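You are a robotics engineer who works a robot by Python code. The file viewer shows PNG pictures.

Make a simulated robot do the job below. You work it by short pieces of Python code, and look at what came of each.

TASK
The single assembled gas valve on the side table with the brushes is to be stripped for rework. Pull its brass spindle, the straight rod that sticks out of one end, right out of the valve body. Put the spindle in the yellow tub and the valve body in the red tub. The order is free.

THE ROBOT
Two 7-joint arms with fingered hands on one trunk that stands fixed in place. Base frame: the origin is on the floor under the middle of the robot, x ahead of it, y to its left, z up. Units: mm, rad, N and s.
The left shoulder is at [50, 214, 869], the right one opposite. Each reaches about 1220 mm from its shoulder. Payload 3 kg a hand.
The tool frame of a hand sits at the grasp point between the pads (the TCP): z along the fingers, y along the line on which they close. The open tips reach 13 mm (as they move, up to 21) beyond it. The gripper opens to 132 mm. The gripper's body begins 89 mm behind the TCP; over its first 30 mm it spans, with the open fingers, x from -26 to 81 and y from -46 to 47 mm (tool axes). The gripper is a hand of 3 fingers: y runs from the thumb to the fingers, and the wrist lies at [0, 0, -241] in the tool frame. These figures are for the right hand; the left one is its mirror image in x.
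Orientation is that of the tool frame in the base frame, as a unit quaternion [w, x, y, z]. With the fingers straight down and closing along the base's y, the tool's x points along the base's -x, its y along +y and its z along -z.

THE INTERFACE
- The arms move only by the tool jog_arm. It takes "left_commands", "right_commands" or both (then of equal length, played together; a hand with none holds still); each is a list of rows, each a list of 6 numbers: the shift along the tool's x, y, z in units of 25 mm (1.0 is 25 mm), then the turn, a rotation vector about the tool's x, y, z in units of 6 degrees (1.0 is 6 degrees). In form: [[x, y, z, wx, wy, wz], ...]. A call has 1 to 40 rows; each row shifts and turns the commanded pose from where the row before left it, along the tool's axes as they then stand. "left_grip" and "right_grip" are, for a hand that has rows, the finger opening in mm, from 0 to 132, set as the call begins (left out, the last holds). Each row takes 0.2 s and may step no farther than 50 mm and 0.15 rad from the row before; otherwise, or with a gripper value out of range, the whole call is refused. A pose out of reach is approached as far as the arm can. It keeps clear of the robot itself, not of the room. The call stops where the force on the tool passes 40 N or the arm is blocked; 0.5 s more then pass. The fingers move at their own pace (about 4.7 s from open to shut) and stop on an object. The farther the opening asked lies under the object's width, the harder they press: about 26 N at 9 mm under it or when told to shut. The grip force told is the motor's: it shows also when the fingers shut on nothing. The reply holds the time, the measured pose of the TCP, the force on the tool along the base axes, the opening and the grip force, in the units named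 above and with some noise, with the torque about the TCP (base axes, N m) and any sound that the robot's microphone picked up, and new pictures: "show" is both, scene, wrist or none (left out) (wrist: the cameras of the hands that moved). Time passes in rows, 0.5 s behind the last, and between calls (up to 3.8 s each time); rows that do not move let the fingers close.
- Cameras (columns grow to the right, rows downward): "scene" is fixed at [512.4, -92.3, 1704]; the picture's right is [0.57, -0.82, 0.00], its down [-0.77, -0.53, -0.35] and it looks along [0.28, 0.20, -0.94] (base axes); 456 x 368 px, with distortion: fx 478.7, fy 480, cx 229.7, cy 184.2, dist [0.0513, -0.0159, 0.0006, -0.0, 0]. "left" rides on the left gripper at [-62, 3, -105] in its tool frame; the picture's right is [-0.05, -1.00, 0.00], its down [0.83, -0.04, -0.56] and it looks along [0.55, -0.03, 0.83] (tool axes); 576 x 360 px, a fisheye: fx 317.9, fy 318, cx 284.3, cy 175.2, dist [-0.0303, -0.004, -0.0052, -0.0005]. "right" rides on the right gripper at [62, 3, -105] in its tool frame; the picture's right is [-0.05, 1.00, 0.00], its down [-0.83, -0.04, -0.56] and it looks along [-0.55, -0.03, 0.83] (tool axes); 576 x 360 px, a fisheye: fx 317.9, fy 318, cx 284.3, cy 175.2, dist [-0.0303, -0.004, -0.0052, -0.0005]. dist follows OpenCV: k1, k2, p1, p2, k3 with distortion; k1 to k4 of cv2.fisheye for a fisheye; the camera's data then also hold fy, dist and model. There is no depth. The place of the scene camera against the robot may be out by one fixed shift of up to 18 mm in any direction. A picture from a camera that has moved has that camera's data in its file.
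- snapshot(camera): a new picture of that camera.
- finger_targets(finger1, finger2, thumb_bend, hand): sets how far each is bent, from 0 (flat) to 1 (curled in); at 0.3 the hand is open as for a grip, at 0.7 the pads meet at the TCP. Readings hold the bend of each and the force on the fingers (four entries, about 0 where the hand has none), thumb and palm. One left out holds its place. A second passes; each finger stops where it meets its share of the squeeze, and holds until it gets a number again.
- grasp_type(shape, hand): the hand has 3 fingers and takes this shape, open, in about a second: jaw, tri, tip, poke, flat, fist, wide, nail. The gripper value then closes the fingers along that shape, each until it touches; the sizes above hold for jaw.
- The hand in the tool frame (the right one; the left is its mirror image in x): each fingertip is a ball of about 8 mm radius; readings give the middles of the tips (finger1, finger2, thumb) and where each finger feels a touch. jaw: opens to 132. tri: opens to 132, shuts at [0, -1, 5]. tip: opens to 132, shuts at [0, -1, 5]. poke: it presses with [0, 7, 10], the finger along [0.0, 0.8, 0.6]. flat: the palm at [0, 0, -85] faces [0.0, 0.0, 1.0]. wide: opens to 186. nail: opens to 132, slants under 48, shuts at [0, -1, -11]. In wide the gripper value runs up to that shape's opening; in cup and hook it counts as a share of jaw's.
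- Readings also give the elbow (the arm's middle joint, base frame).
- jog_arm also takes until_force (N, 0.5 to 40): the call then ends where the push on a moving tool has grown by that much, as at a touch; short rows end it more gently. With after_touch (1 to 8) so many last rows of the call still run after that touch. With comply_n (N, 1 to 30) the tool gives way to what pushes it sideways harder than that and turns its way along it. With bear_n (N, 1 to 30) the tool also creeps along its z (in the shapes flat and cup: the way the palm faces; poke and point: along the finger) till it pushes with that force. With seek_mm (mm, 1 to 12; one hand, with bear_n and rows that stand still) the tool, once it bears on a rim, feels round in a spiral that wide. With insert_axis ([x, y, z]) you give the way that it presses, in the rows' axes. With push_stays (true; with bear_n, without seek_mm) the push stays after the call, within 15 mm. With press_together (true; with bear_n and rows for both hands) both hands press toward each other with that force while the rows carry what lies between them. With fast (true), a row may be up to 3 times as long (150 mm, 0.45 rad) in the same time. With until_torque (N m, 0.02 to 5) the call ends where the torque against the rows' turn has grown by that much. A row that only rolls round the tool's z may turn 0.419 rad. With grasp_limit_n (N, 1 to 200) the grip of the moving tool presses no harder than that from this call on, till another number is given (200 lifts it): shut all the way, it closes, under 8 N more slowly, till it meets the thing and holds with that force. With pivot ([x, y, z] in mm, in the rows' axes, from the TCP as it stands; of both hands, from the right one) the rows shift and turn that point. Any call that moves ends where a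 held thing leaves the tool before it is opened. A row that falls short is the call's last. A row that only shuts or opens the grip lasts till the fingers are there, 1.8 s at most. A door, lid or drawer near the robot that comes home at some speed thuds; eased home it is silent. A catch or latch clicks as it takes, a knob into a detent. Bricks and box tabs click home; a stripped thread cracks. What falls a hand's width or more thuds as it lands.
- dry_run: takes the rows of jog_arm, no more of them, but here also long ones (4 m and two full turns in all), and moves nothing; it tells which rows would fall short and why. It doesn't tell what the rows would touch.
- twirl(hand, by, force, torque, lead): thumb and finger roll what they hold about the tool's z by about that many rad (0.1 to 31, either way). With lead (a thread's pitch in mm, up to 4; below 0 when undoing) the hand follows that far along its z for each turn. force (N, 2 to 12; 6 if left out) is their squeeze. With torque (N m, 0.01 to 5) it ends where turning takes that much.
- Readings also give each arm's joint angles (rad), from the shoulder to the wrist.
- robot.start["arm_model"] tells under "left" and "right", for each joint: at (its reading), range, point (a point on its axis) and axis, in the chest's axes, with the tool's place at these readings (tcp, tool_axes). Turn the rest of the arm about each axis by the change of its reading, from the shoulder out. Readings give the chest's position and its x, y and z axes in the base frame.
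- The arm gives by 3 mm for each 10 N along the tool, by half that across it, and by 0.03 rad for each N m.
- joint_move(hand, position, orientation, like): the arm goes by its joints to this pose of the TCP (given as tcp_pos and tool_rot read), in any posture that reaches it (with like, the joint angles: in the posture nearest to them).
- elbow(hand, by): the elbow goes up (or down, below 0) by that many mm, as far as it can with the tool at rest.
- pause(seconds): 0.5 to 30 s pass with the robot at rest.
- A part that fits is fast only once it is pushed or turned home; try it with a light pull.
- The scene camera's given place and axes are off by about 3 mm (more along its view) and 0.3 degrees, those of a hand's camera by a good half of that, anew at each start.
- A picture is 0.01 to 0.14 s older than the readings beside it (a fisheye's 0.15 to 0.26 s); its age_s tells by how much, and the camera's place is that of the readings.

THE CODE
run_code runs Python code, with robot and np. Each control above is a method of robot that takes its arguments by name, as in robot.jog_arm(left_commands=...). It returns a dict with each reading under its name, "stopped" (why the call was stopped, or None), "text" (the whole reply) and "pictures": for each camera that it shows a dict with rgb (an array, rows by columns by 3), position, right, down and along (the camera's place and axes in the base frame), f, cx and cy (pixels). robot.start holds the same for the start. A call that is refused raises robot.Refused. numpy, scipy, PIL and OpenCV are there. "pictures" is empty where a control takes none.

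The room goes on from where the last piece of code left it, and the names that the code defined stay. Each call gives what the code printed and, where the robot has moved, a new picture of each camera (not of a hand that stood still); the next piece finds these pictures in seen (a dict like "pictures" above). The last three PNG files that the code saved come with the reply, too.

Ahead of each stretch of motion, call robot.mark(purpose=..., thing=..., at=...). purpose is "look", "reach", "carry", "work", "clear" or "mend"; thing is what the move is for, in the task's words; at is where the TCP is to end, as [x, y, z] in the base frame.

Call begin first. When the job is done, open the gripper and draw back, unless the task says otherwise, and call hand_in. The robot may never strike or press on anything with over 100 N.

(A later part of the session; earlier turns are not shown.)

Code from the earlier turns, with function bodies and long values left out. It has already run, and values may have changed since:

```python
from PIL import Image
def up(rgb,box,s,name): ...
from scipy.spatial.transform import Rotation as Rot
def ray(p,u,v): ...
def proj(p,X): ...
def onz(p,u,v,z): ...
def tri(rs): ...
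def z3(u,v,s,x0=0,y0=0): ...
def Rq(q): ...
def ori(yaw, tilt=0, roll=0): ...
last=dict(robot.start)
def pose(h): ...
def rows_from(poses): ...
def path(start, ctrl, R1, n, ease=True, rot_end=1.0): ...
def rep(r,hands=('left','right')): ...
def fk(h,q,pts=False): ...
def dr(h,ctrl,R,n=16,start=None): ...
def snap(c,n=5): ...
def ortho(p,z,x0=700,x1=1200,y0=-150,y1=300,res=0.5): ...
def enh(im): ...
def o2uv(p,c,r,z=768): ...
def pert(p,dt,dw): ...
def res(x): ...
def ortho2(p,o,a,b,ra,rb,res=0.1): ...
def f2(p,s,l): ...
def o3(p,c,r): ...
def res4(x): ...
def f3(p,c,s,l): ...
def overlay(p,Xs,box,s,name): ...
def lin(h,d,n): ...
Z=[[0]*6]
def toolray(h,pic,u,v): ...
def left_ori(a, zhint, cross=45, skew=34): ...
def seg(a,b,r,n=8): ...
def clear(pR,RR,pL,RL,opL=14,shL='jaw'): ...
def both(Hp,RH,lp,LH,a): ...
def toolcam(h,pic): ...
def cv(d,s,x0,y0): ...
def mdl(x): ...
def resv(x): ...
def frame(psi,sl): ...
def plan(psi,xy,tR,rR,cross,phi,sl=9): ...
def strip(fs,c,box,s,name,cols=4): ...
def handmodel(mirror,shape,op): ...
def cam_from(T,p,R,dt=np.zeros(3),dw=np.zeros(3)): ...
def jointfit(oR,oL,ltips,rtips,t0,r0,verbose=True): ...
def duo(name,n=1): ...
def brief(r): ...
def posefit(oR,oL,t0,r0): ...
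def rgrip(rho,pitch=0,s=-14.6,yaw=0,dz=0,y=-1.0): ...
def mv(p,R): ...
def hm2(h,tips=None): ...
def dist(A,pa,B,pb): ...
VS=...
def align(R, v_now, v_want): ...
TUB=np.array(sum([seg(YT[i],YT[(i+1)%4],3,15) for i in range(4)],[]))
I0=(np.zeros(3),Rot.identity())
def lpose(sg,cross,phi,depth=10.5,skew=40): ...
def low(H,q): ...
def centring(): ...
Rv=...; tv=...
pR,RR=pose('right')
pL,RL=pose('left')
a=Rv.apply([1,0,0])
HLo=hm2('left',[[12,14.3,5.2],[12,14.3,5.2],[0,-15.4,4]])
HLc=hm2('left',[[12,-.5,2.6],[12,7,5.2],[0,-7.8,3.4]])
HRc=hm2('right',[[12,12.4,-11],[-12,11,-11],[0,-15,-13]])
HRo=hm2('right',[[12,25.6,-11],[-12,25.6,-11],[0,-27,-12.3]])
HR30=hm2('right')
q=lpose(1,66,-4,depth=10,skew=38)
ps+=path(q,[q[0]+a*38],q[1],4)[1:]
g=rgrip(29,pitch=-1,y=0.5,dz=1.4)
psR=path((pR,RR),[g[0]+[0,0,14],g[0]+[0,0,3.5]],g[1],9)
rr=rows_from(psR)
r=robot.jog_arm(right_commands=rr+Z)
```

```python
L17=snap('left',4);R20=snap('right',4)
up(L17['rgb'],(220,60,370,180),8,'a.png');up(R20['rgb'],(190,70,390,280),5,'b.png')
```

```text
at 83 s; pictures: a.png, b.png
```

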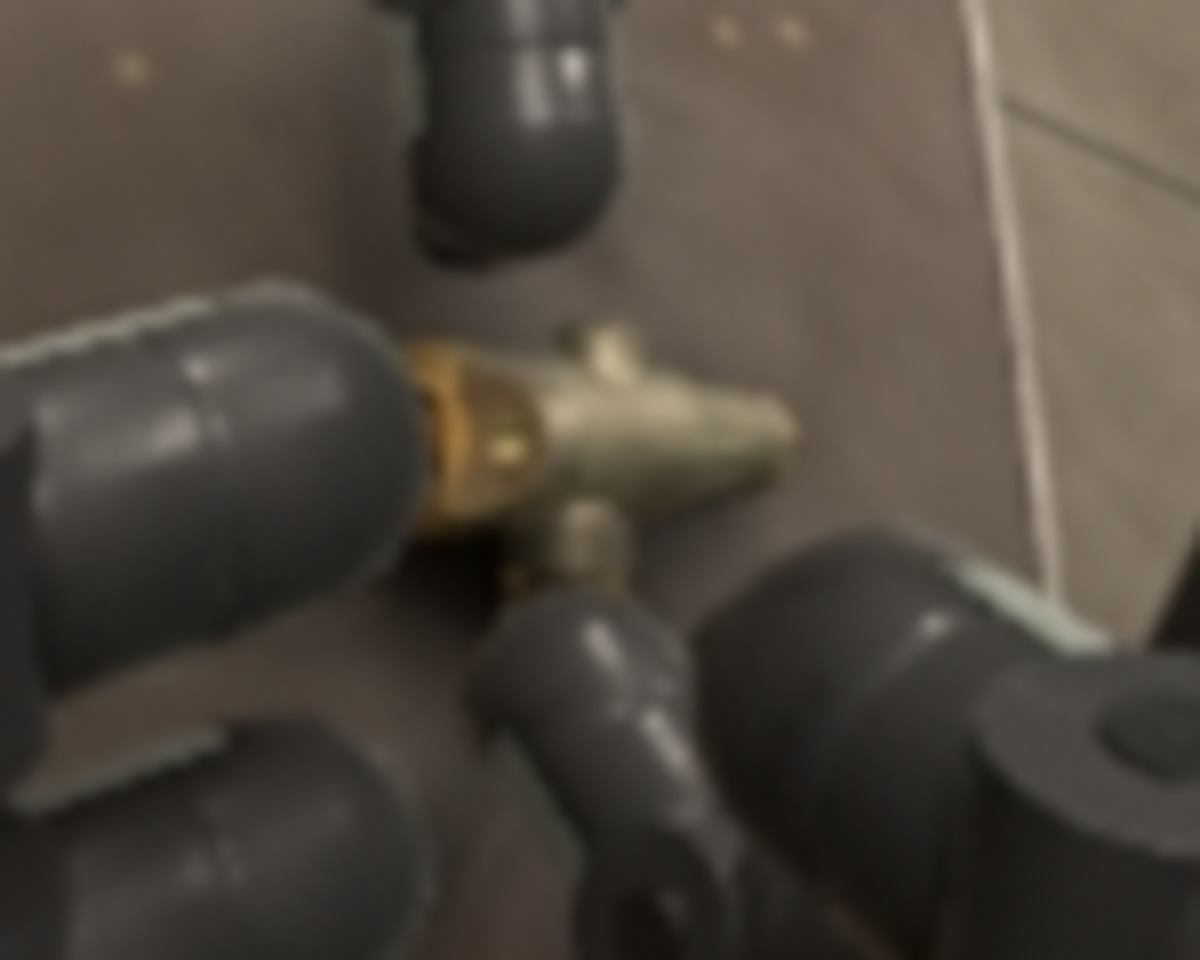

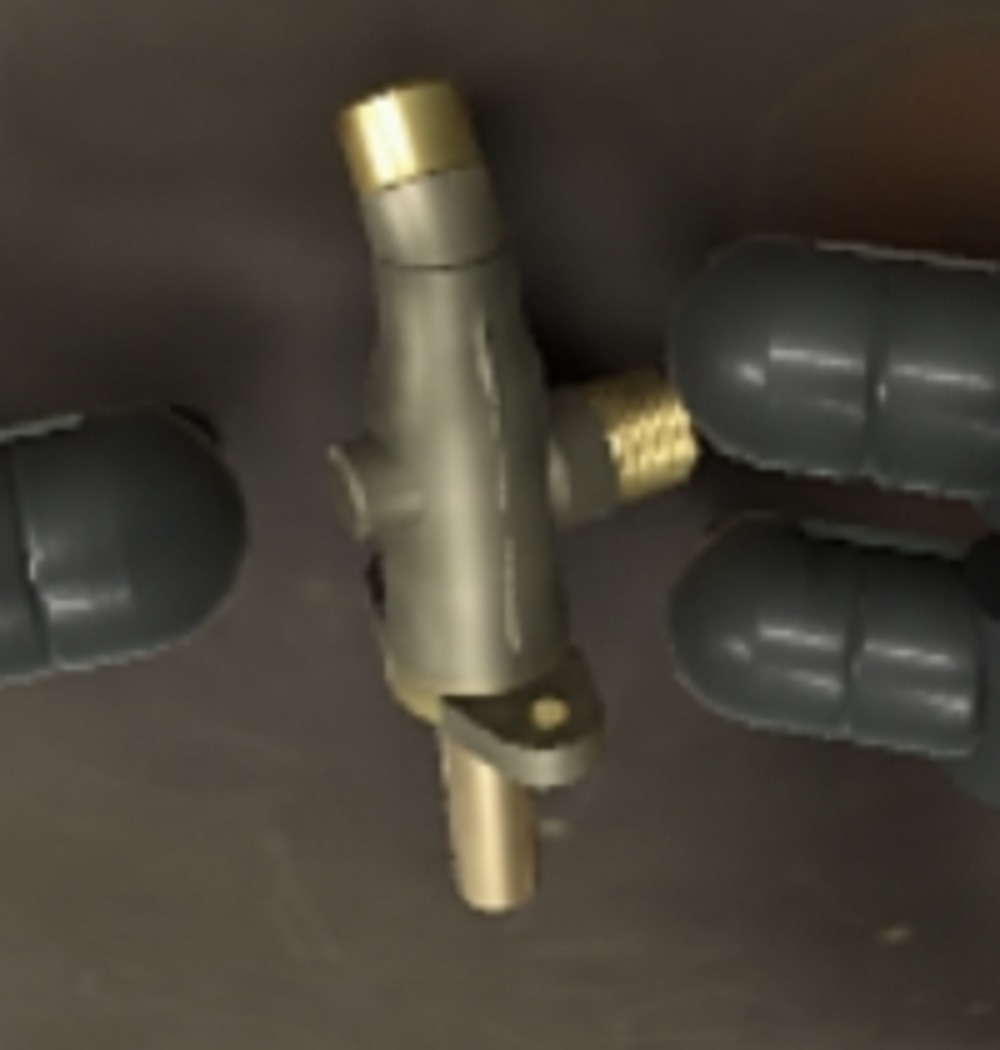

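```python
oL=cv(dict(h1f=(508,448),stub=(600,333),RT=(518,160),R2=(593,690)),8,220,60); oL.update(cv(dict(LB=(262,212),LA=(270,625),LT=(865,448)),8,220,90))
oR=cv(dict(N=(396,103),ring=(446,255),stub=(347,490),h1=(549,713),be=(478,660),tip=(496,890),port=(677,422),R1=(787,352),R2=(772,617),RT=(125,520)),5,190,70)
oR['LA']=(380.5,317)
(X,tv,Rv,pl,Rl,cr,cl),xs=jointfit(oR,oL,dict(LB=[-11.9,15,5.2],LA=[11.9,14.1,5.1],LT=[0,-15.4,4.1]),dict(RT=[0,-24,-12],R1=[11.9,22.8,-10.6],R2=[-11.9,23,-10.7]),[-14,0,-7],[.5,0,0])
pR,RR=pose('right');pL,RL=pose('left')
be=RR.inv().apply(tv-pR);aR_=(RR.inv()*Rv).apply([1,0,0])
print('right frame: be',be,'axis',aR_,'port',(RR.inv()*Rv).apply([0,1,0]),[be+aR_*s for s in(-26.5,-14.6,-2.7)])
print(tv,Rv.as_matrix().T);print({k:X[k] for k in('N','h2','port','tip','R1','R2','RT')})
```

```text
cost 8.653907225596031 scale 0.9800812902167163 Lerr [0.063 0.38  2.756] rcam [-1.152  0.821 -0.348] lcam [ 2.341  1.741 -1.595] tip+ 0.7487658553628185
[[ 0.129  0.101  0.192 -0.038 -0.04   0.233 -0.802 -0.048 -0.032  0.098  0.148  1.124 -1.08   1.064 -0.78  -0.539  0.301 -0.058]
 [-1.267  0.15   1.745 -0.036 -0.854 -0.221  0.815 -1.613  0.643  0.94  -0.316 -0.191  0.228  0.031  0.218 -0.783 -0.016  0.919]]
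right frame: be [-16.802   0.509  -6.98 ] axis [-1.     0.017 -0.004] port [0.013 0.88  0.474] [array([ 9.694,  0.059, -6.868]), array([-2.204,  0.261, -6.918]), array([-14.102,   0.463,  -6.969])]
[786.578  34.339 775.893] [[ 0.795  0.591  0.134]
 [-0.47   0.741 -0.479]
 [-0.382  0.318  0.868]]
{'N': array([753.522,   6.472, 765.227]), 'h2': array([789.236,  29.595, 765.942]), 'port': array([766.13 ,  39.365, 765.045]), 'tip': array([807.846,  50.142, 779.464]), 'R1': array([750.081,  35.642, 775.586]), 'R2': array([769.136,  49.545, 778.766]), 'RT': array([786.74 ,   4.352, 778.891])}
at 83 s; pictures: none, as the robot has not moved
```

```python
rows=[[-1.6/25,0,2.8/25,0,0,0]]+Z*4
r=robot.jog_arm(right_commands=rows,right_grip=0,grasp_limit_n=14); brief(r)
L17=snap('left',2);R20=snap('right',2)
up(L17['rgb'],(220,60,370,180),8,'a.png');up(R20['rgb'],(190,70,390,280),5,'b.png')
```

```text
stopped None t 84.5 {}
left {'tcp_pos': [792.3, 88.0, 824.9], 'contact_force': [0.3, 0.4, 0.0], 'mean force': [-0.09, -0.17, -0.31], 'moment': [-0.01, 0.01, 0.01], 'opening': 14.2, 'finger_force': 0.0, 'finger forces': [0.0, 0.1, 0.1, 0.1, 0.0, 0.1], 'fingertips': [[-12.2, 15.3, 5.0], [12.3, 13.8, 4.9], [0.4, -14.9, 3.5]]}
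right {'tcp_pos': [774.6, 26.5, 763.2], 'contact_force': [0.2, 0.2, 0.2], 'mean force': [-0.04, 0.13, 0.17], 'moment': [-0.01, -0.03, 0.01], 'opening': 10.9, 'finger_force': 10.0, 'finger forces': [4.7, 2.3, 0.0, 0.0, 7.2, 0.0], 'fingertips': [[11.8, 11.8, -11.7], [-12.0, 10.7, -11.7], [0.0, -14.6, -13.2]], 'touch': [[10.3, 5.7, -10.2], [-11.8, 5.5, -13.9], [1.8, -10.0, -13.4]]}
at 85 s; pictures: scene, right, a.png, b.png
```

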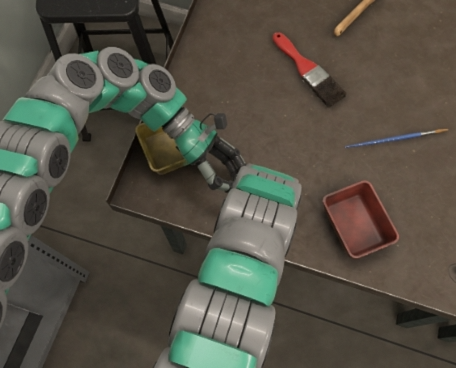

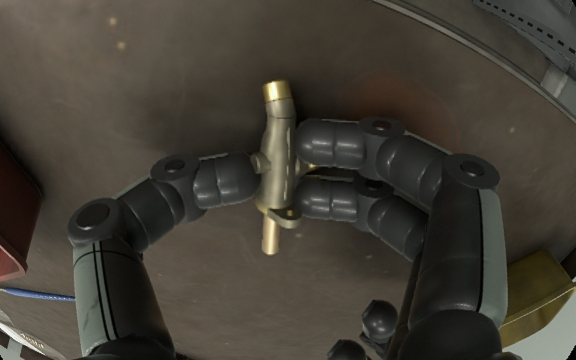

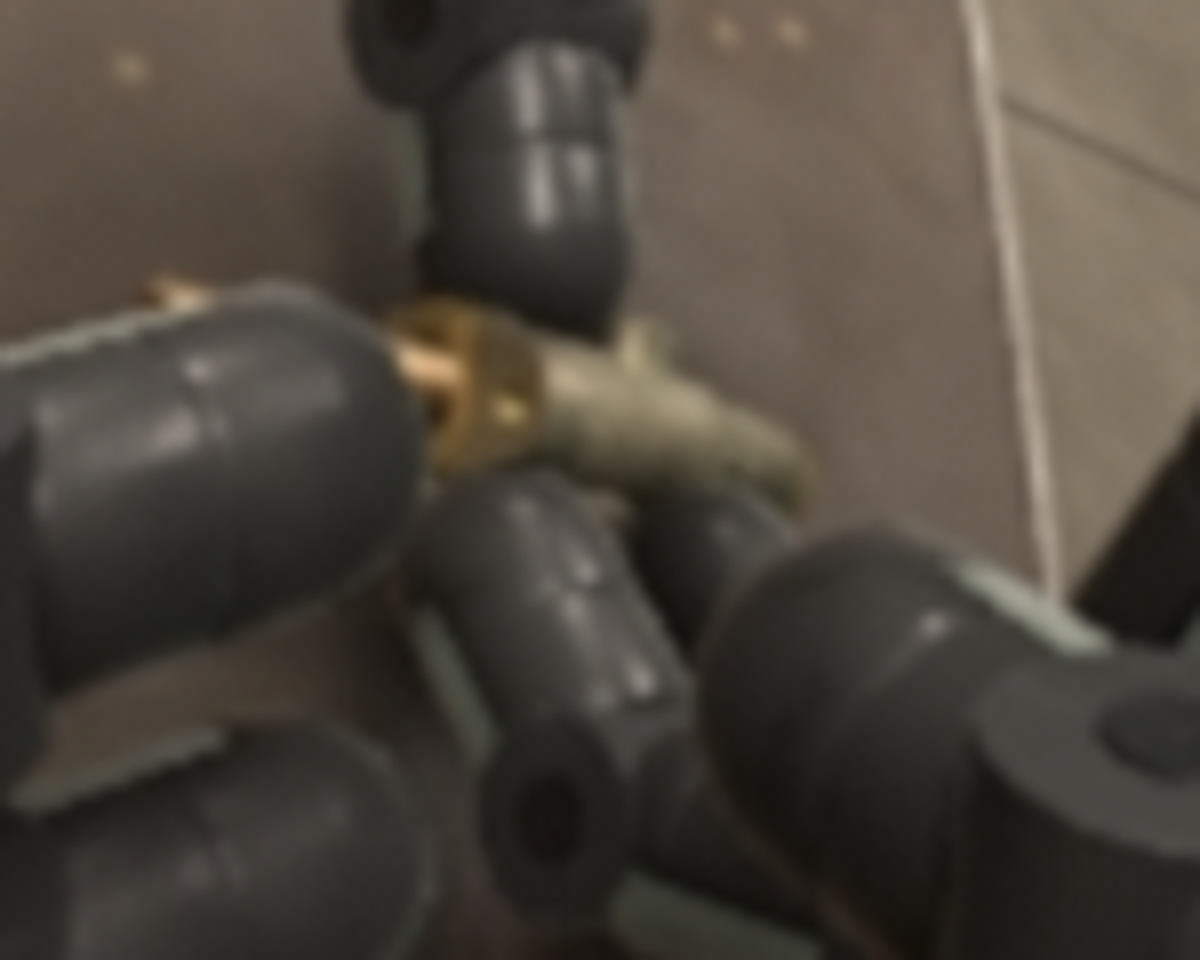

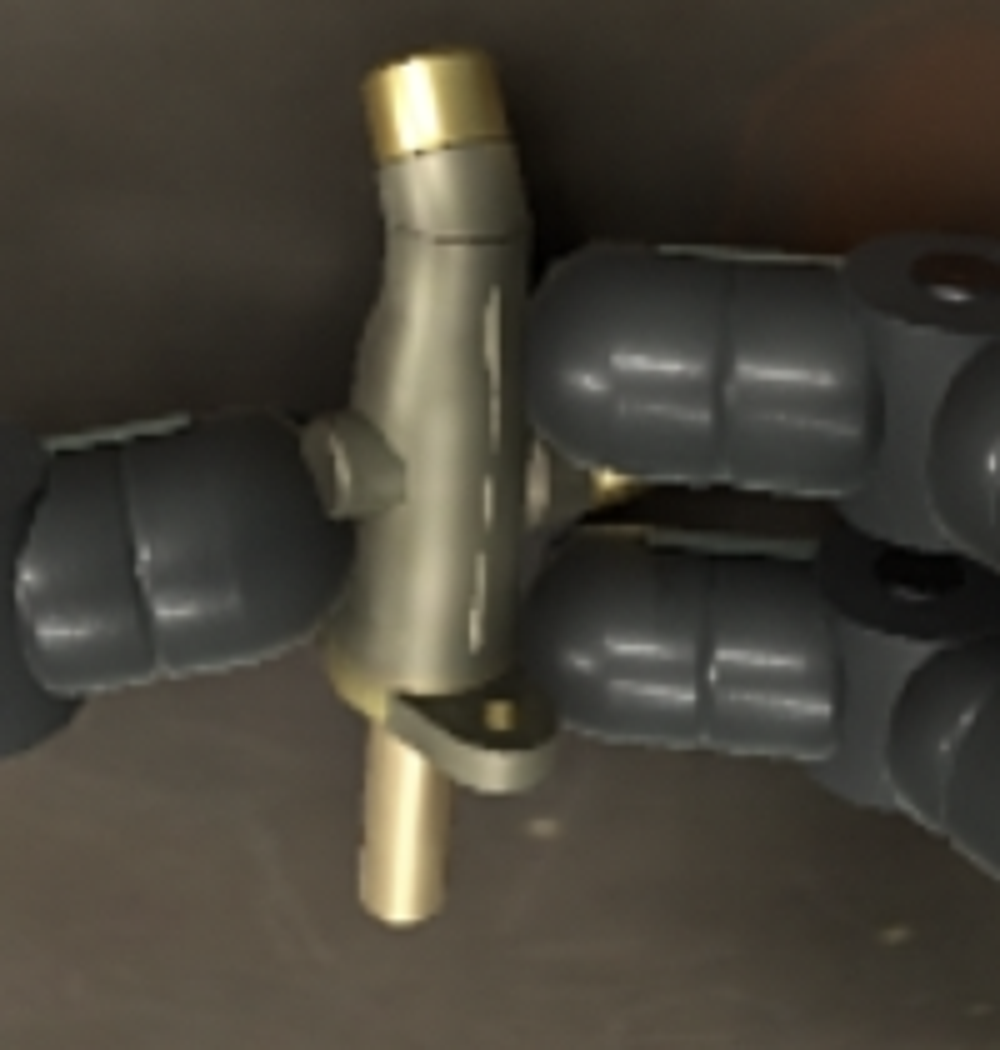

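```python
L17=snap('left',3);R20=snap('right',3)
up(R20['rgb'],(190,70,390,280),5,'b.png')
oL=cv(dict(h1f=(510,410),stub=(640,328),RT=(527,248),R2=(510,565)),8,220,60); oL.update(cv(dict(LB=(262,212),LA=(270,625),LT=(865,448)),8,220,90))
oR=cv(dict(N=(430,68),ring=(457,230),stub=(318,470),h1=(499,715),be=(422,660),tip=(401,903),R1=(643,360),R2=(622,628)),5,190,70)
oR['LA']=(378.5,318.5)
(X,tv,Rv,pl,Rl,cr,cl),xs=jointfit(oR,oL,dict(LB=[-11.9,15,5.2],LA=[11.9,14.1,5.1],LT=[0,-15.4,4.1]),dict(RT=[0,-15,-12.9],R1=[11.9,12.4,-11.2],R2=[-11.9,11.2,-11.4]),[-14,0,-10],[.5,0,0])
pR,RR=pose('right');pL,RL=pose('left')
be=RR.inv().apply(tv-pR);aR_=(RR.inv()*Rv).apply([1,0,0])
print('right frame: be',be,'axis',aR_,'port',(RR.inv()*Rv).apply([0,1,0]),[be+aR_*s for s in(-26.5,-14.6,-2.7)])
print(tv,Rv.as_matrix().T);print({k:X[k] for k in('N','h2','port','tip','R1','R2','RT')})
```

```text
cost 9.13099268889611 scale 0.9794083986591023 Lerr [-0.73  -0.767  0.58 ] rcam [-0.553  0.57  -0.377] lcam [ 2.485  1.71  -1.289] tip+ 0.2384221885627726
[[-0.571  0.352  0.844  0.198 -0.351 -0.172 -0.564 -0.148  0.52   1.266 -3.029  0.893 -0.079 -0.663  0.182 -0.046]
 [-0.374  0.391  0.297  0.223 -0.754 -0.078 -0.452  1.709 -0.215 -0.603  0.1    1.7    0.478 -0.958 -0.1    0.813]]
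right frame: be [-13.481  -4.012 -10.231] axis [-0.989 -0.136 -0.056] port [-0.145  0.847  0.512] [array([12.731, -0.412, -8.746]), array([ 0.961, -2.029, -9.413]), array([-10.81 ,  -3.645, -10.08 ])]
[786.69   30.348 775.097] [[ 0.87   0.457  0.182]
 [-0.32   0.807 -0.497]
 [-0.374  0.374  0.848]]
{'N': array([750.308,   8.097, 762.384]), 'h2': array([789.11 ,  25.253, 765.269]), 'port': array([767.942,  38.554, 763.203]), 'tip': array([809.5  ,  42.334, 779.88 ]), 'R1': array([756.577,  28.967, 772.682]), 'R2': array([776.441,  41.731, 775.914]), 'RT': array([781.922,  13.443, 776.135])}
at 85 s; pictures: b.png
```

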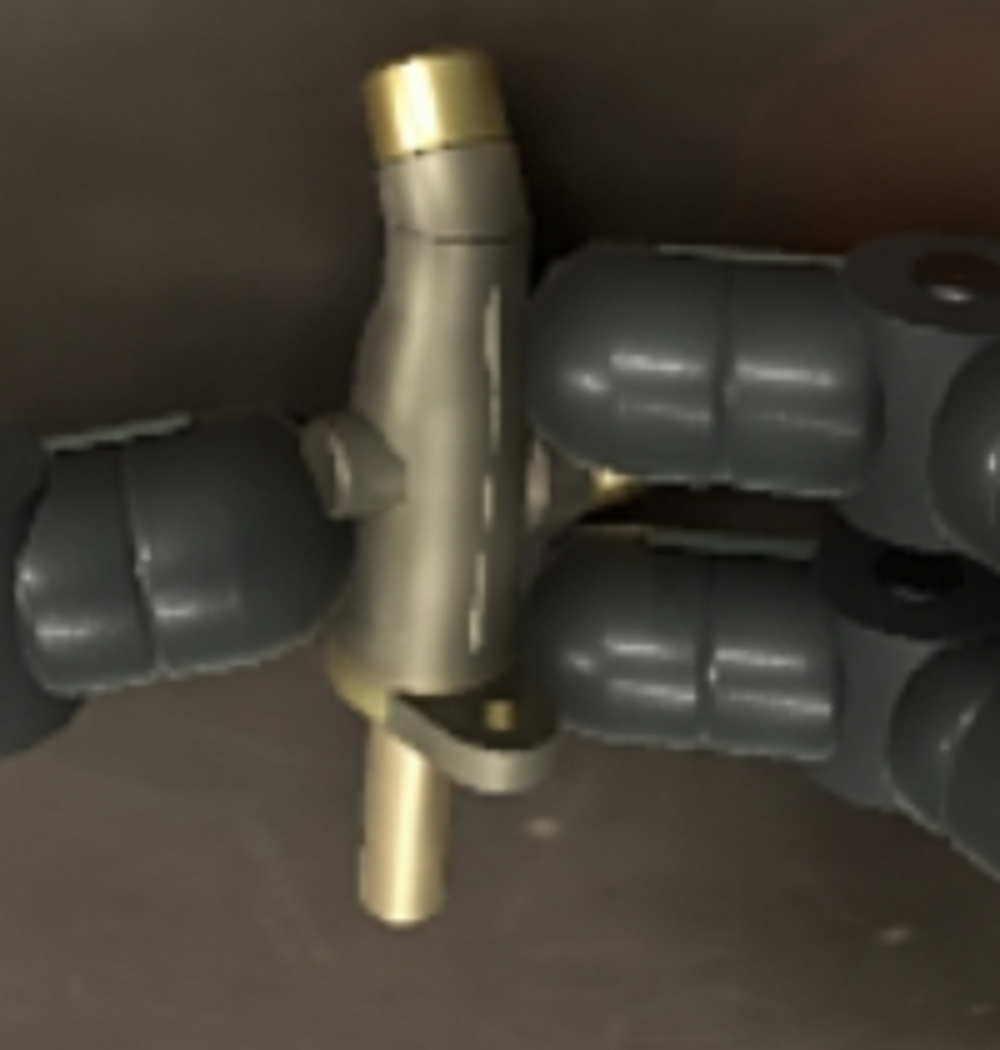

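```python
ZT=759.3; a=Rv.apply([1,0,0]); HRc=hm2('right')
for cross in(55,60,65,70):
  for phi in(-12,-5,3,10):
    q=lpose(1,cross,phi,depth=10.5,skew=39)
    ps=path((pl,Rl),[q[0]+[0,0,20],q[0]],q[1],12); ps+=path(q,[q[0]+a*32],q[1],4)[1:]
    w=q[0]+a*32-241*q[1].apply([0,0,1])
    print(cross,phi,q[1].apply([0,0,1]),'low',low(HLo,q),low(HLc,q),'R',dist(HLo,q,HRc,(pR,RR)),dist(HLo[-14:],q,HRc,(pR,RR)),round(np.hypot(w[0]-50,w[1]-214)),robot.dry_run(left_commands=rows_from(ps))['text'].split('\n')[0][:120])
```

```text
55 -12 [-0.152 -0.675 -0.722] low -2.7 2.0 R 3.7 34.2 821 left hand would fall short: row 14, 15, 16 (row 14: the arm can't take that pose from this posture; short by 6.0 mm and 
55 -5 [-0.18  -0.598 -0.781] low -1.1 3.4 R 2.5 30.0 828 left hand would fall short: row 13, 14, 15, 16 (row 13: the arm can't take that pose from this posture; short by 6.0 mm 
55 3 [-0.217 -0.505 -0.835] low 0.3 4.3 R 2.5 26.1 838 left hand would fall short: row 11, 13, 14, 15, 16 (row 11: the arm can't take that pose from this posture; short by 3.0
55 10 [-0.255 -0.419 -0.871] low -0.5 4.8 R 3.4 22.3 849 left hand would fall short: row 10, 11, 13, 14, 15, 16 (row 10: joint 6 at its end (1 is at the shoulder); short by 3.0 
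60 -12 [-0.067 -0.669 -0.74 ] low -2.1 2.4 R 1.0 26.9 800 every row is in reach
60 -5 [-0.096 -0.589 -0.803] low -1.1 3.0 R -0.1 21.8 808 left hand would fall short: row 16 (row 16: the arm can't take that pose from this posture; short by 4.0 mm and 0.0 rad;
60 3 [-0.135 -0.491 -0.861] low 0.2 3.9 R -0.2 17.4 818 left hand would fall short: row 15, 16 (row 15: the arm can't take that pose from this posture; short by 11.0 mm and 0.0
60 10 [-0.174 -0.4   -0.9  ] low 1.3 4.8 R 0.2 12.7 829 left hand would fall short: row 13, 14, 15, 16 (row 13: joint 6 at its end (1 is at the shoulder); short by 7.0 mm and 0
65 -12 [ 0.019 -0.659 -0.752] low -2.1 2.1 R -1.4 19.7 779 every row is in reach
65 -5 [-0.011 -0.575 -0.818] low -1.2 2.7 R -2.7 13.8 787 every row is in reach
65 3 [-0.052 -0.472 -0.88 ] low 0.2 3.5 R -3.6 9.0 798 every row is in reach
65 10 [-0.093 -0.378 -0.921] low 1.6 4.5 R -3.9 3.2 810 left hand would fall short: row 16 (row 16: the arm can't take that pose from this posture; short by 6.0 mm and 0.0 rad;
70 -12 [ 0.105 -0.643 -0.759] low -2.0 1.9 R -3.7 12.8 758 every row is in reach
70 -5 [ 0.074 -0.557 -0.827] low -1.1 2.4 R -6.1 5.8 766 every row is in reach
70 3 [ 0.032 -0.451 -0.892] low 0.2 3.2 R -7.8 0.5 778 every row is in reach
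70 10 [-0.011 -0.353 -0.935] low 1.7 4.1 R -8.2 -7.2 790 every row is in reach
at 85 s; pictures: scene
```

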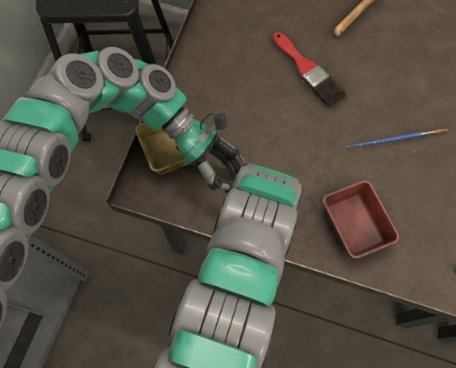

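```python
X0,tv0,Rv0=dict(X),tv.copy(),Rv
def moved(yaw,pit,shift):
    h=np.cross(a0,[0,0,1.]);h/=np.linalg.norm(h); N0=X0['N']; cc=tv0-14.6*a0
    R1_=Rot.from_rotvec(h*np.radians(pit)); R2_=Rot.from_euler('z',yaw,degrees=True)
    f=lambda p: cc+R2_.apply(N0+R1_.apply(p-N0)-cc)+shift
    return f,R2_*R1_
a0=Rv0.apply([1,0,0])
f,dR=moved(38,7,np.array([-4,0,0.]))
X={k:f(v) for k,v in X0.items()}; tv=f(tv0); Rv=dR*Rv0; a=Rv.apply([1,0,0]); gR=(f(pR),dR*RR)
print(a,X['tip'],low(HRc,gR),gR[1].apply([0,0,1]))
psR=path((pR,RR),[gR[0]],gR[1],8)
for cross in(25,35,45):
  for phi in(-12,-4,4):
    q=lpose(1,cross,phi,depth=10.5,skew=39)
    ps=path((pl,Rl),[q[0]+a*25,q[0]],q[1],12); ps+=path(q,[q[0]+a*34],q[1],4)[1:]
    w=q[0]+a*32-241*q[1].apply([0,0,1])
    print(cross,phi,q[1].apply([0,0,1]),'low',low(HLo,q),'R',dist(HLo,q,HRc,gR),dist(HLc,q,HRc,gR),'tub',dist(HLc,ps[-1],TUB,I0),round(np.hypot(w[0]-50,w[1]-214)),robot.dry_run(left_commands=rows_from(ps),right_commands=rows_from(psR)+Z*8)['text'].split('\n')[0][:120])
```

```text
[0.392 0.869 0.301] [785.394  57.837 788.076] 5.5 [ 0.094  0.229 -0.969]
25 -12 [-0.089 -0.791 -0.605] low 0.0 R 8.1 5.1 tub 6.6 774 every row is in reach
25 -4 [-0.131 -0.762 -0.634] low -0.8 R 7.0 4.1 tub 7.8 784 every row is in reach
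25 4 [-0.178 -0.733 -0.656] low -1.3 R 6.1 3.4 tub 9.1 794 every row is in reach
35 -12 [ 0.055 -0.729 -0.682] low 2.4 R 6.5 6.6 tub 13.8 737 every row is in reach
35 -4 [-0.    -0.69  -0.724] low 4.1 R 5.6 5.4 tub 16.5 751 every row is in reach
35 4 [-0.062 -0.65  -0.757] low 3.8 R 4.7 4.4 tub 19.1 765 every row is in reach
45 -12 [ 0.197 -0.645 -0.738] low 4.8 R 5.3 6.7 tub 25.1 702 every row is in reach
45 -4 [ 0.13  -0.597 -0.792] low 6.3 R 4.4 6.0 tub 27.8 718 every row is in reach
45 4 [ 0.056 -0.548 -0.835] low 6.7 R 3.7 5.4 tub 30.3 736 every row is in reach
at 85 s; pictures: scene
```

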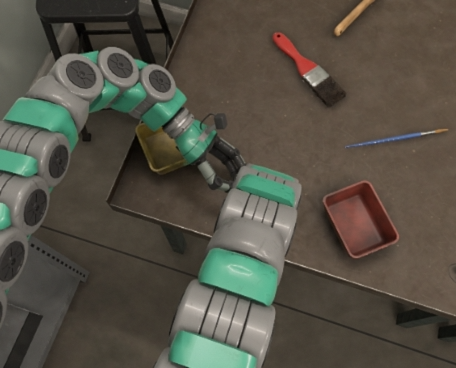

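```python
q=lpose(1,38,-2,depth=-10,skew=39)
print(np.degrees((Rl.inv()*q[1]).magnitude()))
ps=path((pl,Rl),[q[0]+a*12+[0,0,8],q[0]],q[1],14); ll=rows_from(ps)
psR=path((pR,RR),[gR[0]],gR[1],10); psR+=[psR[-1]]*4; rr=rows_from(psR)
print([(dist(HLo,u,HRc,v),low(HLo,u),dist(HLo,u,TUB,I0),dist(HLo,u,VS,(tv,Rv))) for u,v in zip(ps,psR)],np.linalg.norm(np.array(ll)[:,3:],axis=1).max())
t=robot.dry_run(left_commands=ll,right_commands=rr)['text'];print(t)
if t.startswith('every'):
    robot.mark(purpose='mend',thing='brass spindle',at=list(q[0]-20*a))
    r=robot.jog_arm(left_commands=ll+Z,right_commands=rr+Z); brief(r); print(r['left_joint angles'],r['right_joint angles'])
```

```text
65.33837231482897
[(9.8, 37.7, 17.7, 28.6), (12.3, 36.0, 16.3, 27.9), (16.3, 33.6, 14.6, 27.0), (21.5, 30.7, 13.0, 25.9), (27.3, 27.7, 12.0, 24.7), (31.5, 24.7, 11.9, 23.5), (34.2, 21.9, 13.0, 22.1), (33.2, 19.4, 15.4, 19.0), (32.1, 17.2, 18.4, 16.1), (31.3, 15.5, 21.5, 13.8), (30.6, 14.3, 22.0, 11.9), (29.5, 13.4, 23.1, 9.9), (27.3, 12.8, 24.5, 8.4), (25.7, 12.4, 26.0, 7.3), (24.5, 11.7, 27.1, 6.6)] 1.0064268233139355
every row is in reach
left fingertips at the last pose, as now bent (base frame): [[807.0, 81.0, 781.0], [783.0, 78.0, 782.0], [797.0, 58.0, 801.0]]
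right fingertips at the last pose, as now bent (base frame): [[753.0, 16.0, 774.0], [761.0, 37.0, 781.0], [782.0, 19.0, 779.0]]
stopped None t 88.0 {}
left {'tcp_pos': [796.2, 71.7, 793.6], 'contact_force': [-0.2, -0.1, 0.5], 'moment': [-0.03, 0.0, 0.0], 'opening': 14.2, 'finger_force': 0.0, 'finger forces': [0.0, 0.1, 0.0, 0.1, 0.0, 0.1], 'fingertips': [[-12.2, 15.3, 5.0], [12.3, 13.8, 4.9], [0.4, -14.9, 3.5]]}
right {'tcp_pos': [768.9, 23.6, 765.9], 'contact_force': [-0.3, -0.8, 0.2], 'moment': [-0.06, -0.01, 0.02], 'opening': 8.8, 'finger_force': 13.6, 'finger forces': [7.5, 3.9, 0.0, 0.0, 12.2, 0.0], 'fingertips': [[11.8, 11.8, -11.7], [-12.1, 9.9, -11.1], [-0.7, -15.0, -11.8]], 'touch': [[11.4, 6.5, -9.8], [-11.9, 3.1, -11.7], [1.3, -10.1, -11.4]]}
[-0.063, 0.415, 0.124, 0.176, 0.649, 0.449, 1.278] [-0.346, 0.368, 0.086, 0.229, 0.155, 0.325, -2.745]
at 88 s; pictures: scene, right, left
```

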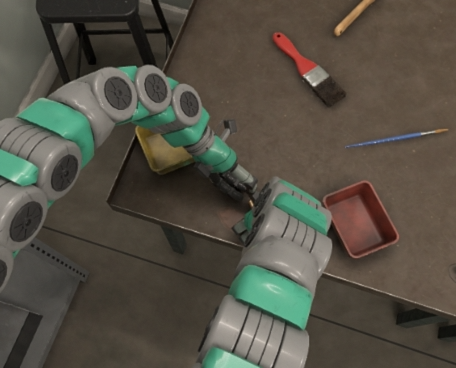

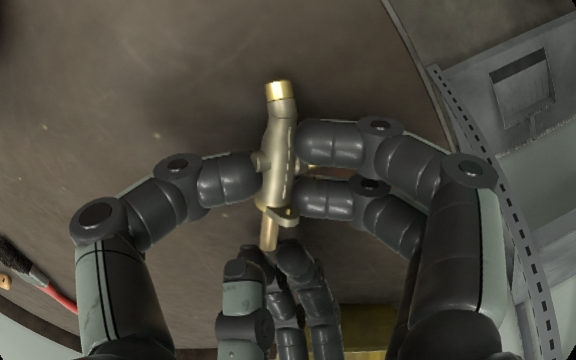

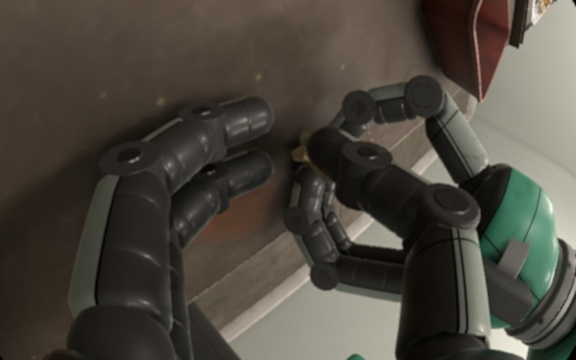

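```python
L18=snap('left',4);R21=snap('right',4)
up(L18['rgb'],(220,90,370,210),8,'a.png');up(R21['rgb'],(180,60,400,330),4,'b.png')
```

```text
at 88 s; pictures: a.png, b.png
```

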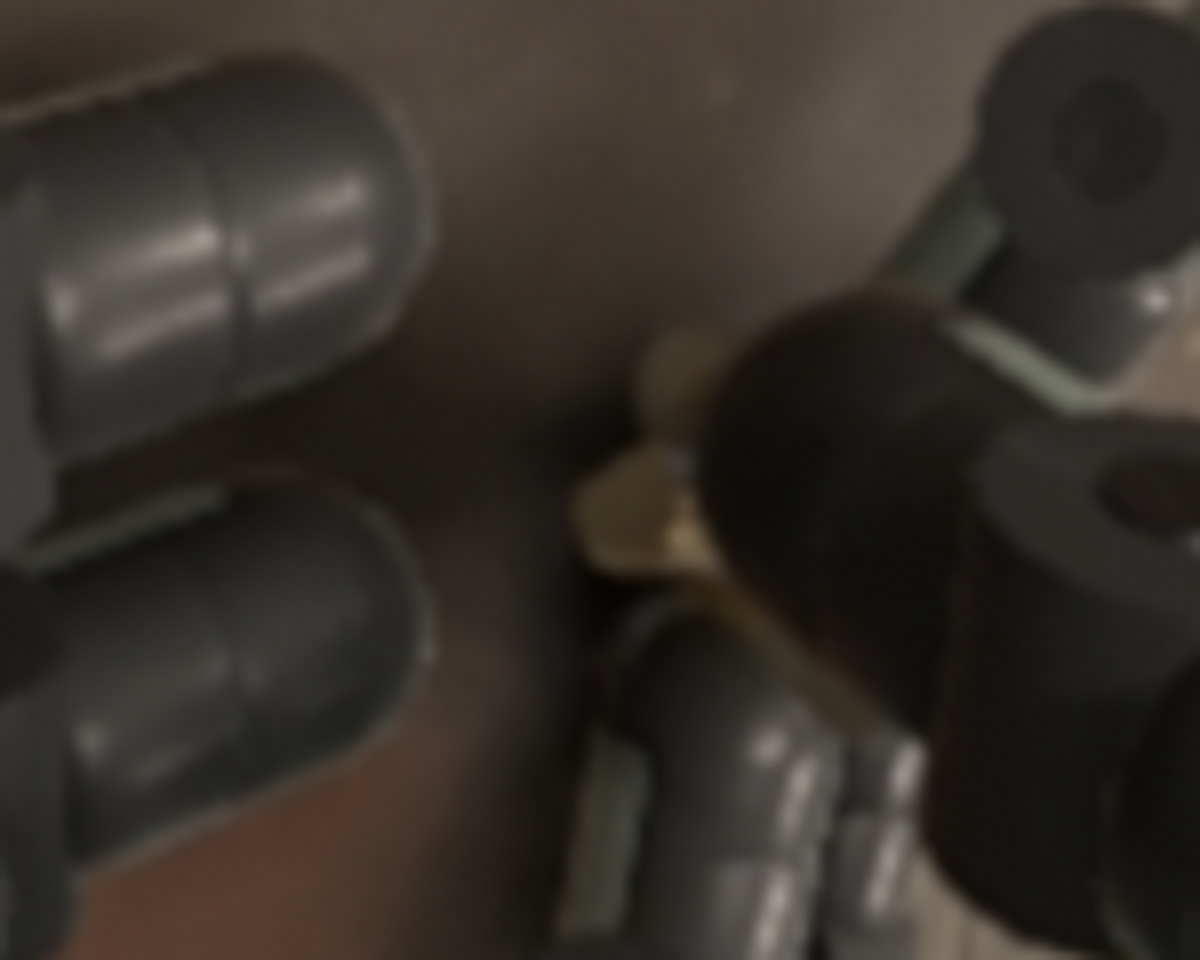

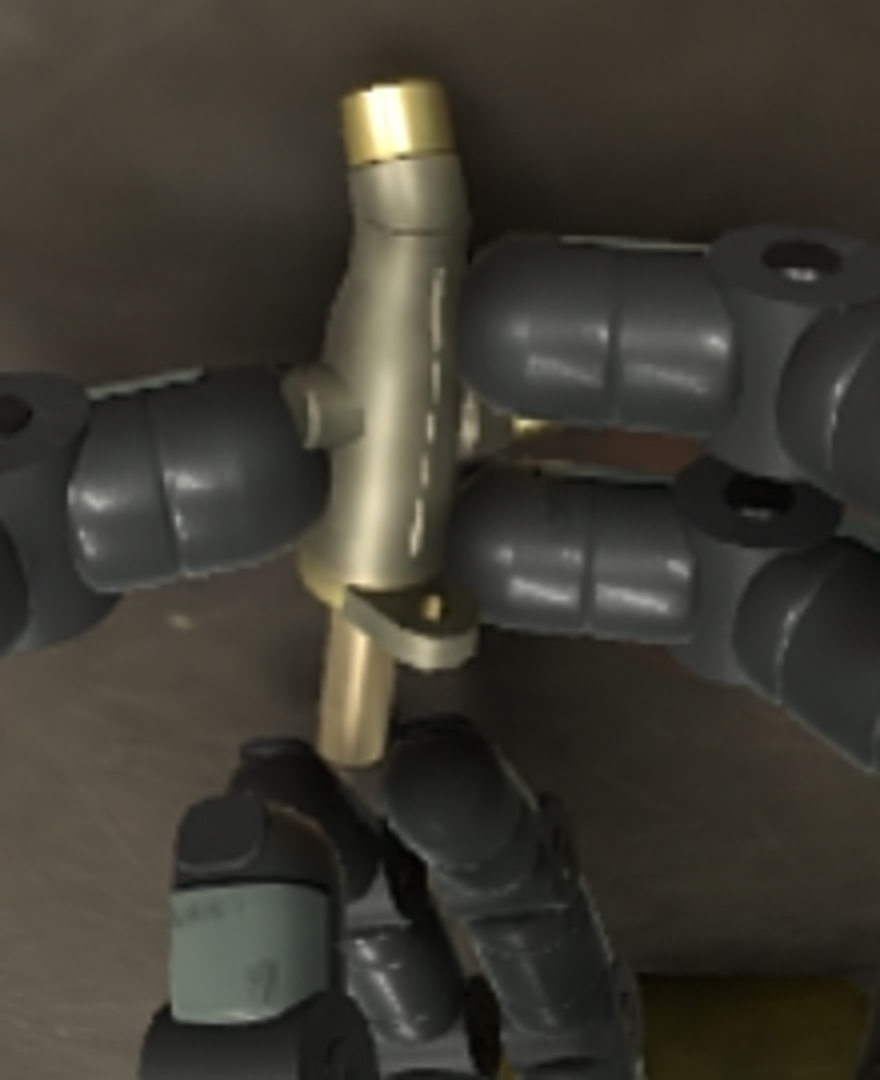

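```python
L19=snap('left',5);R22=snap('right',5)
up(L19['rgb'],(220,90,350,200),8,'a.png');up(R22['rgb'],(180,60,400,290),4,'b.png')
Image.fromarray(L19['rgb']).resize((1152,720),Image.BICUBIC).save('c.png')
```

```text
at 88 s; pictures: a.png, b.png, c.png
```

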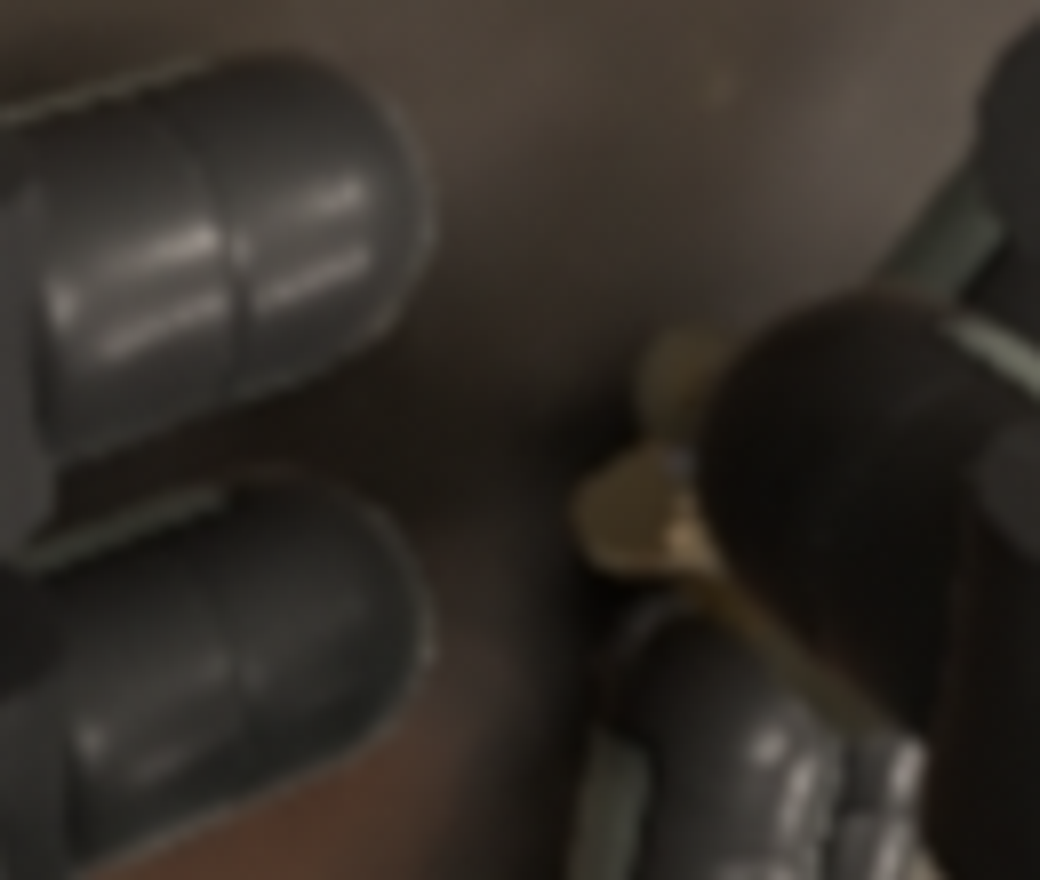

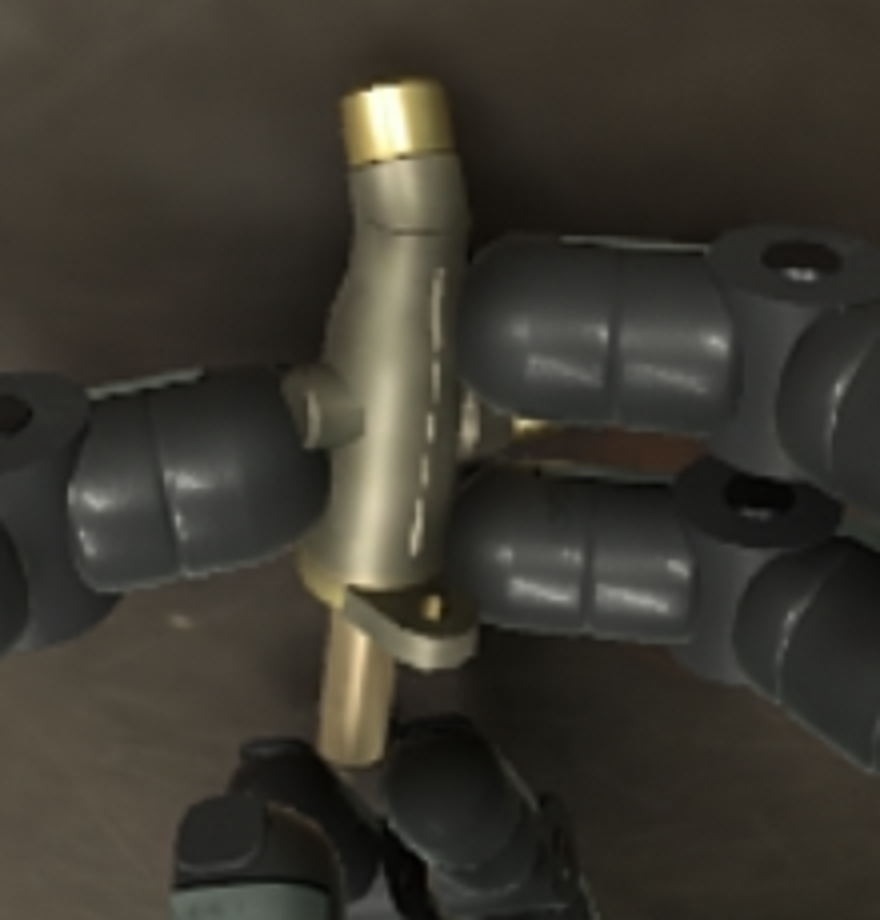

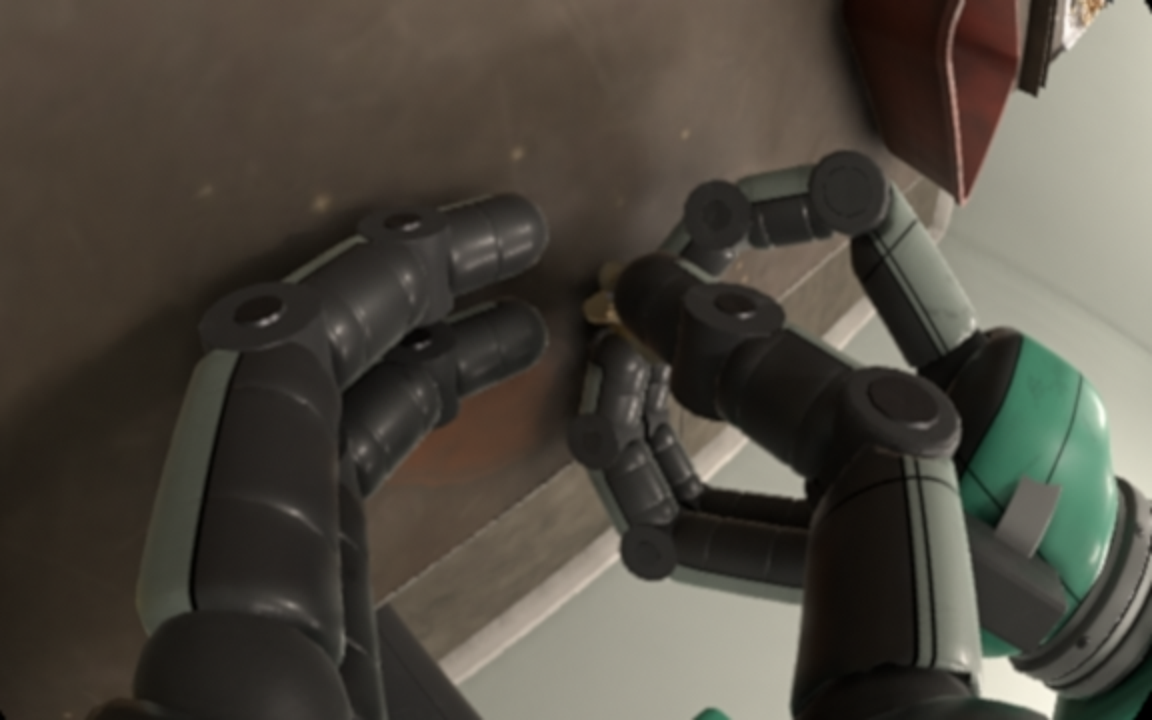

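```python
oL=cv(dict(tip=(632,512),LB=(268,217),LA=(283,622),LT=(868,458),R2=(715,700)),8,220,90)
oR=cv(dict(N=(395,95),ring=(410,222),stub=(298,408),h1=(433,607),be=(372,562),tip=(352,748),LA=(445,785),R1=(545,322),R2=(530,552),RT=(238,470)),4,180,60)
lt=np.array(last['left_fingertips']);rt=np.array(last['right_fingertips'])
(X,tv,Rv,pl,Rl,cr,cl),xs=jointfit(oR,oL,dict(LB=[-11.9,14.8,5.0],LA=[11.9,14.3,5.0],LT=[0,-14.9,3.5]),dict(R1=rt[0],R2=rt[1],RT=rt[2]),[-14,-3,-10],[.5,0,0])
a=Rv.apply([1,0,0]);print(a,X['tip'],xs[:6])
aL,tL,c=centring()
print(tL-10.5*aL-c)
pR,RR=pose('right')
for k in X: print(k,RR.inv().apply(X[k]-pR).round(1),X[k].round(1))
```

```text
cost 5.928100183450058 scale 0.9684595020015404 Lerr [-1.172 -3.763  0.49 ] rcam [-1.244  0.572  0.35 ] lcam [ 1.85   2.21  -2.506] tip+ -1.210517987537918
[[-0.609  0.543  0.219 -0.326  0.219  0.135  0.215 -0.069 -1.189  0.503  0.074  0.264 -0.217 -0.477  0.113]
 [-0.245  0.396 -0.08   0.098 -0.403  0.298  0.366  0.541 -0.149 -0.733 -0.233 -0.927  0.153  0.49   1.535]]
[0.412 0.852 0.323] [785.986  54.246 786.156] [-14.052  -4.302  -9.03    0.499  -0.038   0.177]
[ 9.723 -4.46  14.755] [-0.46   0.4   -0.793] depth -11.58 side -1.88 [ 0.656 -0.449 -0.607] normal -0.78 n.a -0.04
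[ 8.444 -8.604 18.61 ]
N [29.   0.1 -0.8] [760.9  -3.5 759.6]
ring [19.3  1.2 -6.6] [761.8   4.5 767.5]
stub [  5.   -9.2 -11.9] [775.2  13.6 776.5]
h1 [-12.2   1.3 -18.5] [769.1  31.1 786.8]
h2 [-12.   -9.3   0.8] [781.1  32.3 768.4]
tip [-38.1  -8.2 -11. ] [786.   54.2 786.2]
be [-14.1  -4.3  -9. ] [775.9  33.4 778.2]
port [-3.  13.8  0.8] [756.5  30.5 765.4]
h1f [-14.6   0.9 -18.7] [770.1  33.2 787.6]
h2f [-14.5  -9.7   0.6] [782.1  34.4 769.2]
LB [-62.9 -20.7   1.8] [805.9  76.6 780.3]
LA [-54.9   1.4  -2. ] [782.3  74.6 781.3]
LT [-44.8 -18.4 -24.5] [796.2  54.4 801.2]
R1 [ 11.8  11.8 -11.7] [753.2  13.4 774. ]
R2 [-12.1   9.9 -11.1] [761.6  35.2 779.3]
RT [ -0.7 -15.  -11.8] [782.3  17.3 778. ]
at 88 s; pictures: none, as the robot has not moved
```

```python
d=tL-10.5*aL-c
pL,RL=pose('left'); tgt=pL+RL.apply(d)
HL=hm2('left');HR=hm2('right')
print(tgt,dist(HL,(pl+Rl.apply(d),Rl),HR,pose('right')),low(HL,(tgt,RL)))
rows=[list(d/25/5)+[0,0,0]]*5+Z
print(robot.dry_run(left_commands=rows)['text'].split('\n')[0])
robot.mark(purpose='reach',thing='brass spindle',at=[float(v) for v in tgt])
r=robot.jog_arm(left_commands=rows,until_force=3);brief(r)
L20=snap('left',5);R23=snap('right',5)
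up(L20['rgb'],(220,90,350,200),8,'a.png');up(R23['rgb'],(180,60,400,290),4,'b.png')
```

```text
[788.858  52.455 785.39 ] 4.3 2.4
every row is in reach
stopped None t 89.5 {}
left {'tcp_pos': [788.6, 52.7, 786.0], 'contact_force': [0.2, -0.6, -0.7], 'moment': [0.03, -0.05, 0.03], 'opening': 14.2, 'finger_force': 0.0, 'finger forces': [0.0, 0.0, 0.0, 0.0, 0.0, 0.1], 'fingertips': [[-12.2, 15.3, 5.0], [12.3, 13.8, 4.9], [0.4, -14.9, 3.5]]}
right {'tcp_pos': [768.9, 23.6, 766.0], 'contact_force': [0.1, 1.1, -0.4], 'moment': [0.03, -0.03, 0.0], 'opening': 8.8, 'finger_force': 13.8, 'finger forces': [7.5, 3.9, 0.0, 0.0, 12.0, 0.0], 'fingertips': [[11.8, 11.8, -11.7], [-12.1, 9.9, -11.1], [-0.7, -15.0, -11.8]], 'touch': [[11.2, 5.9, -10.3], [-11.6, 3.2, -11.8], [1.0, -10.4, -11.9]]}
at 89 s; pictures: scene, left, a.png, b.png
```

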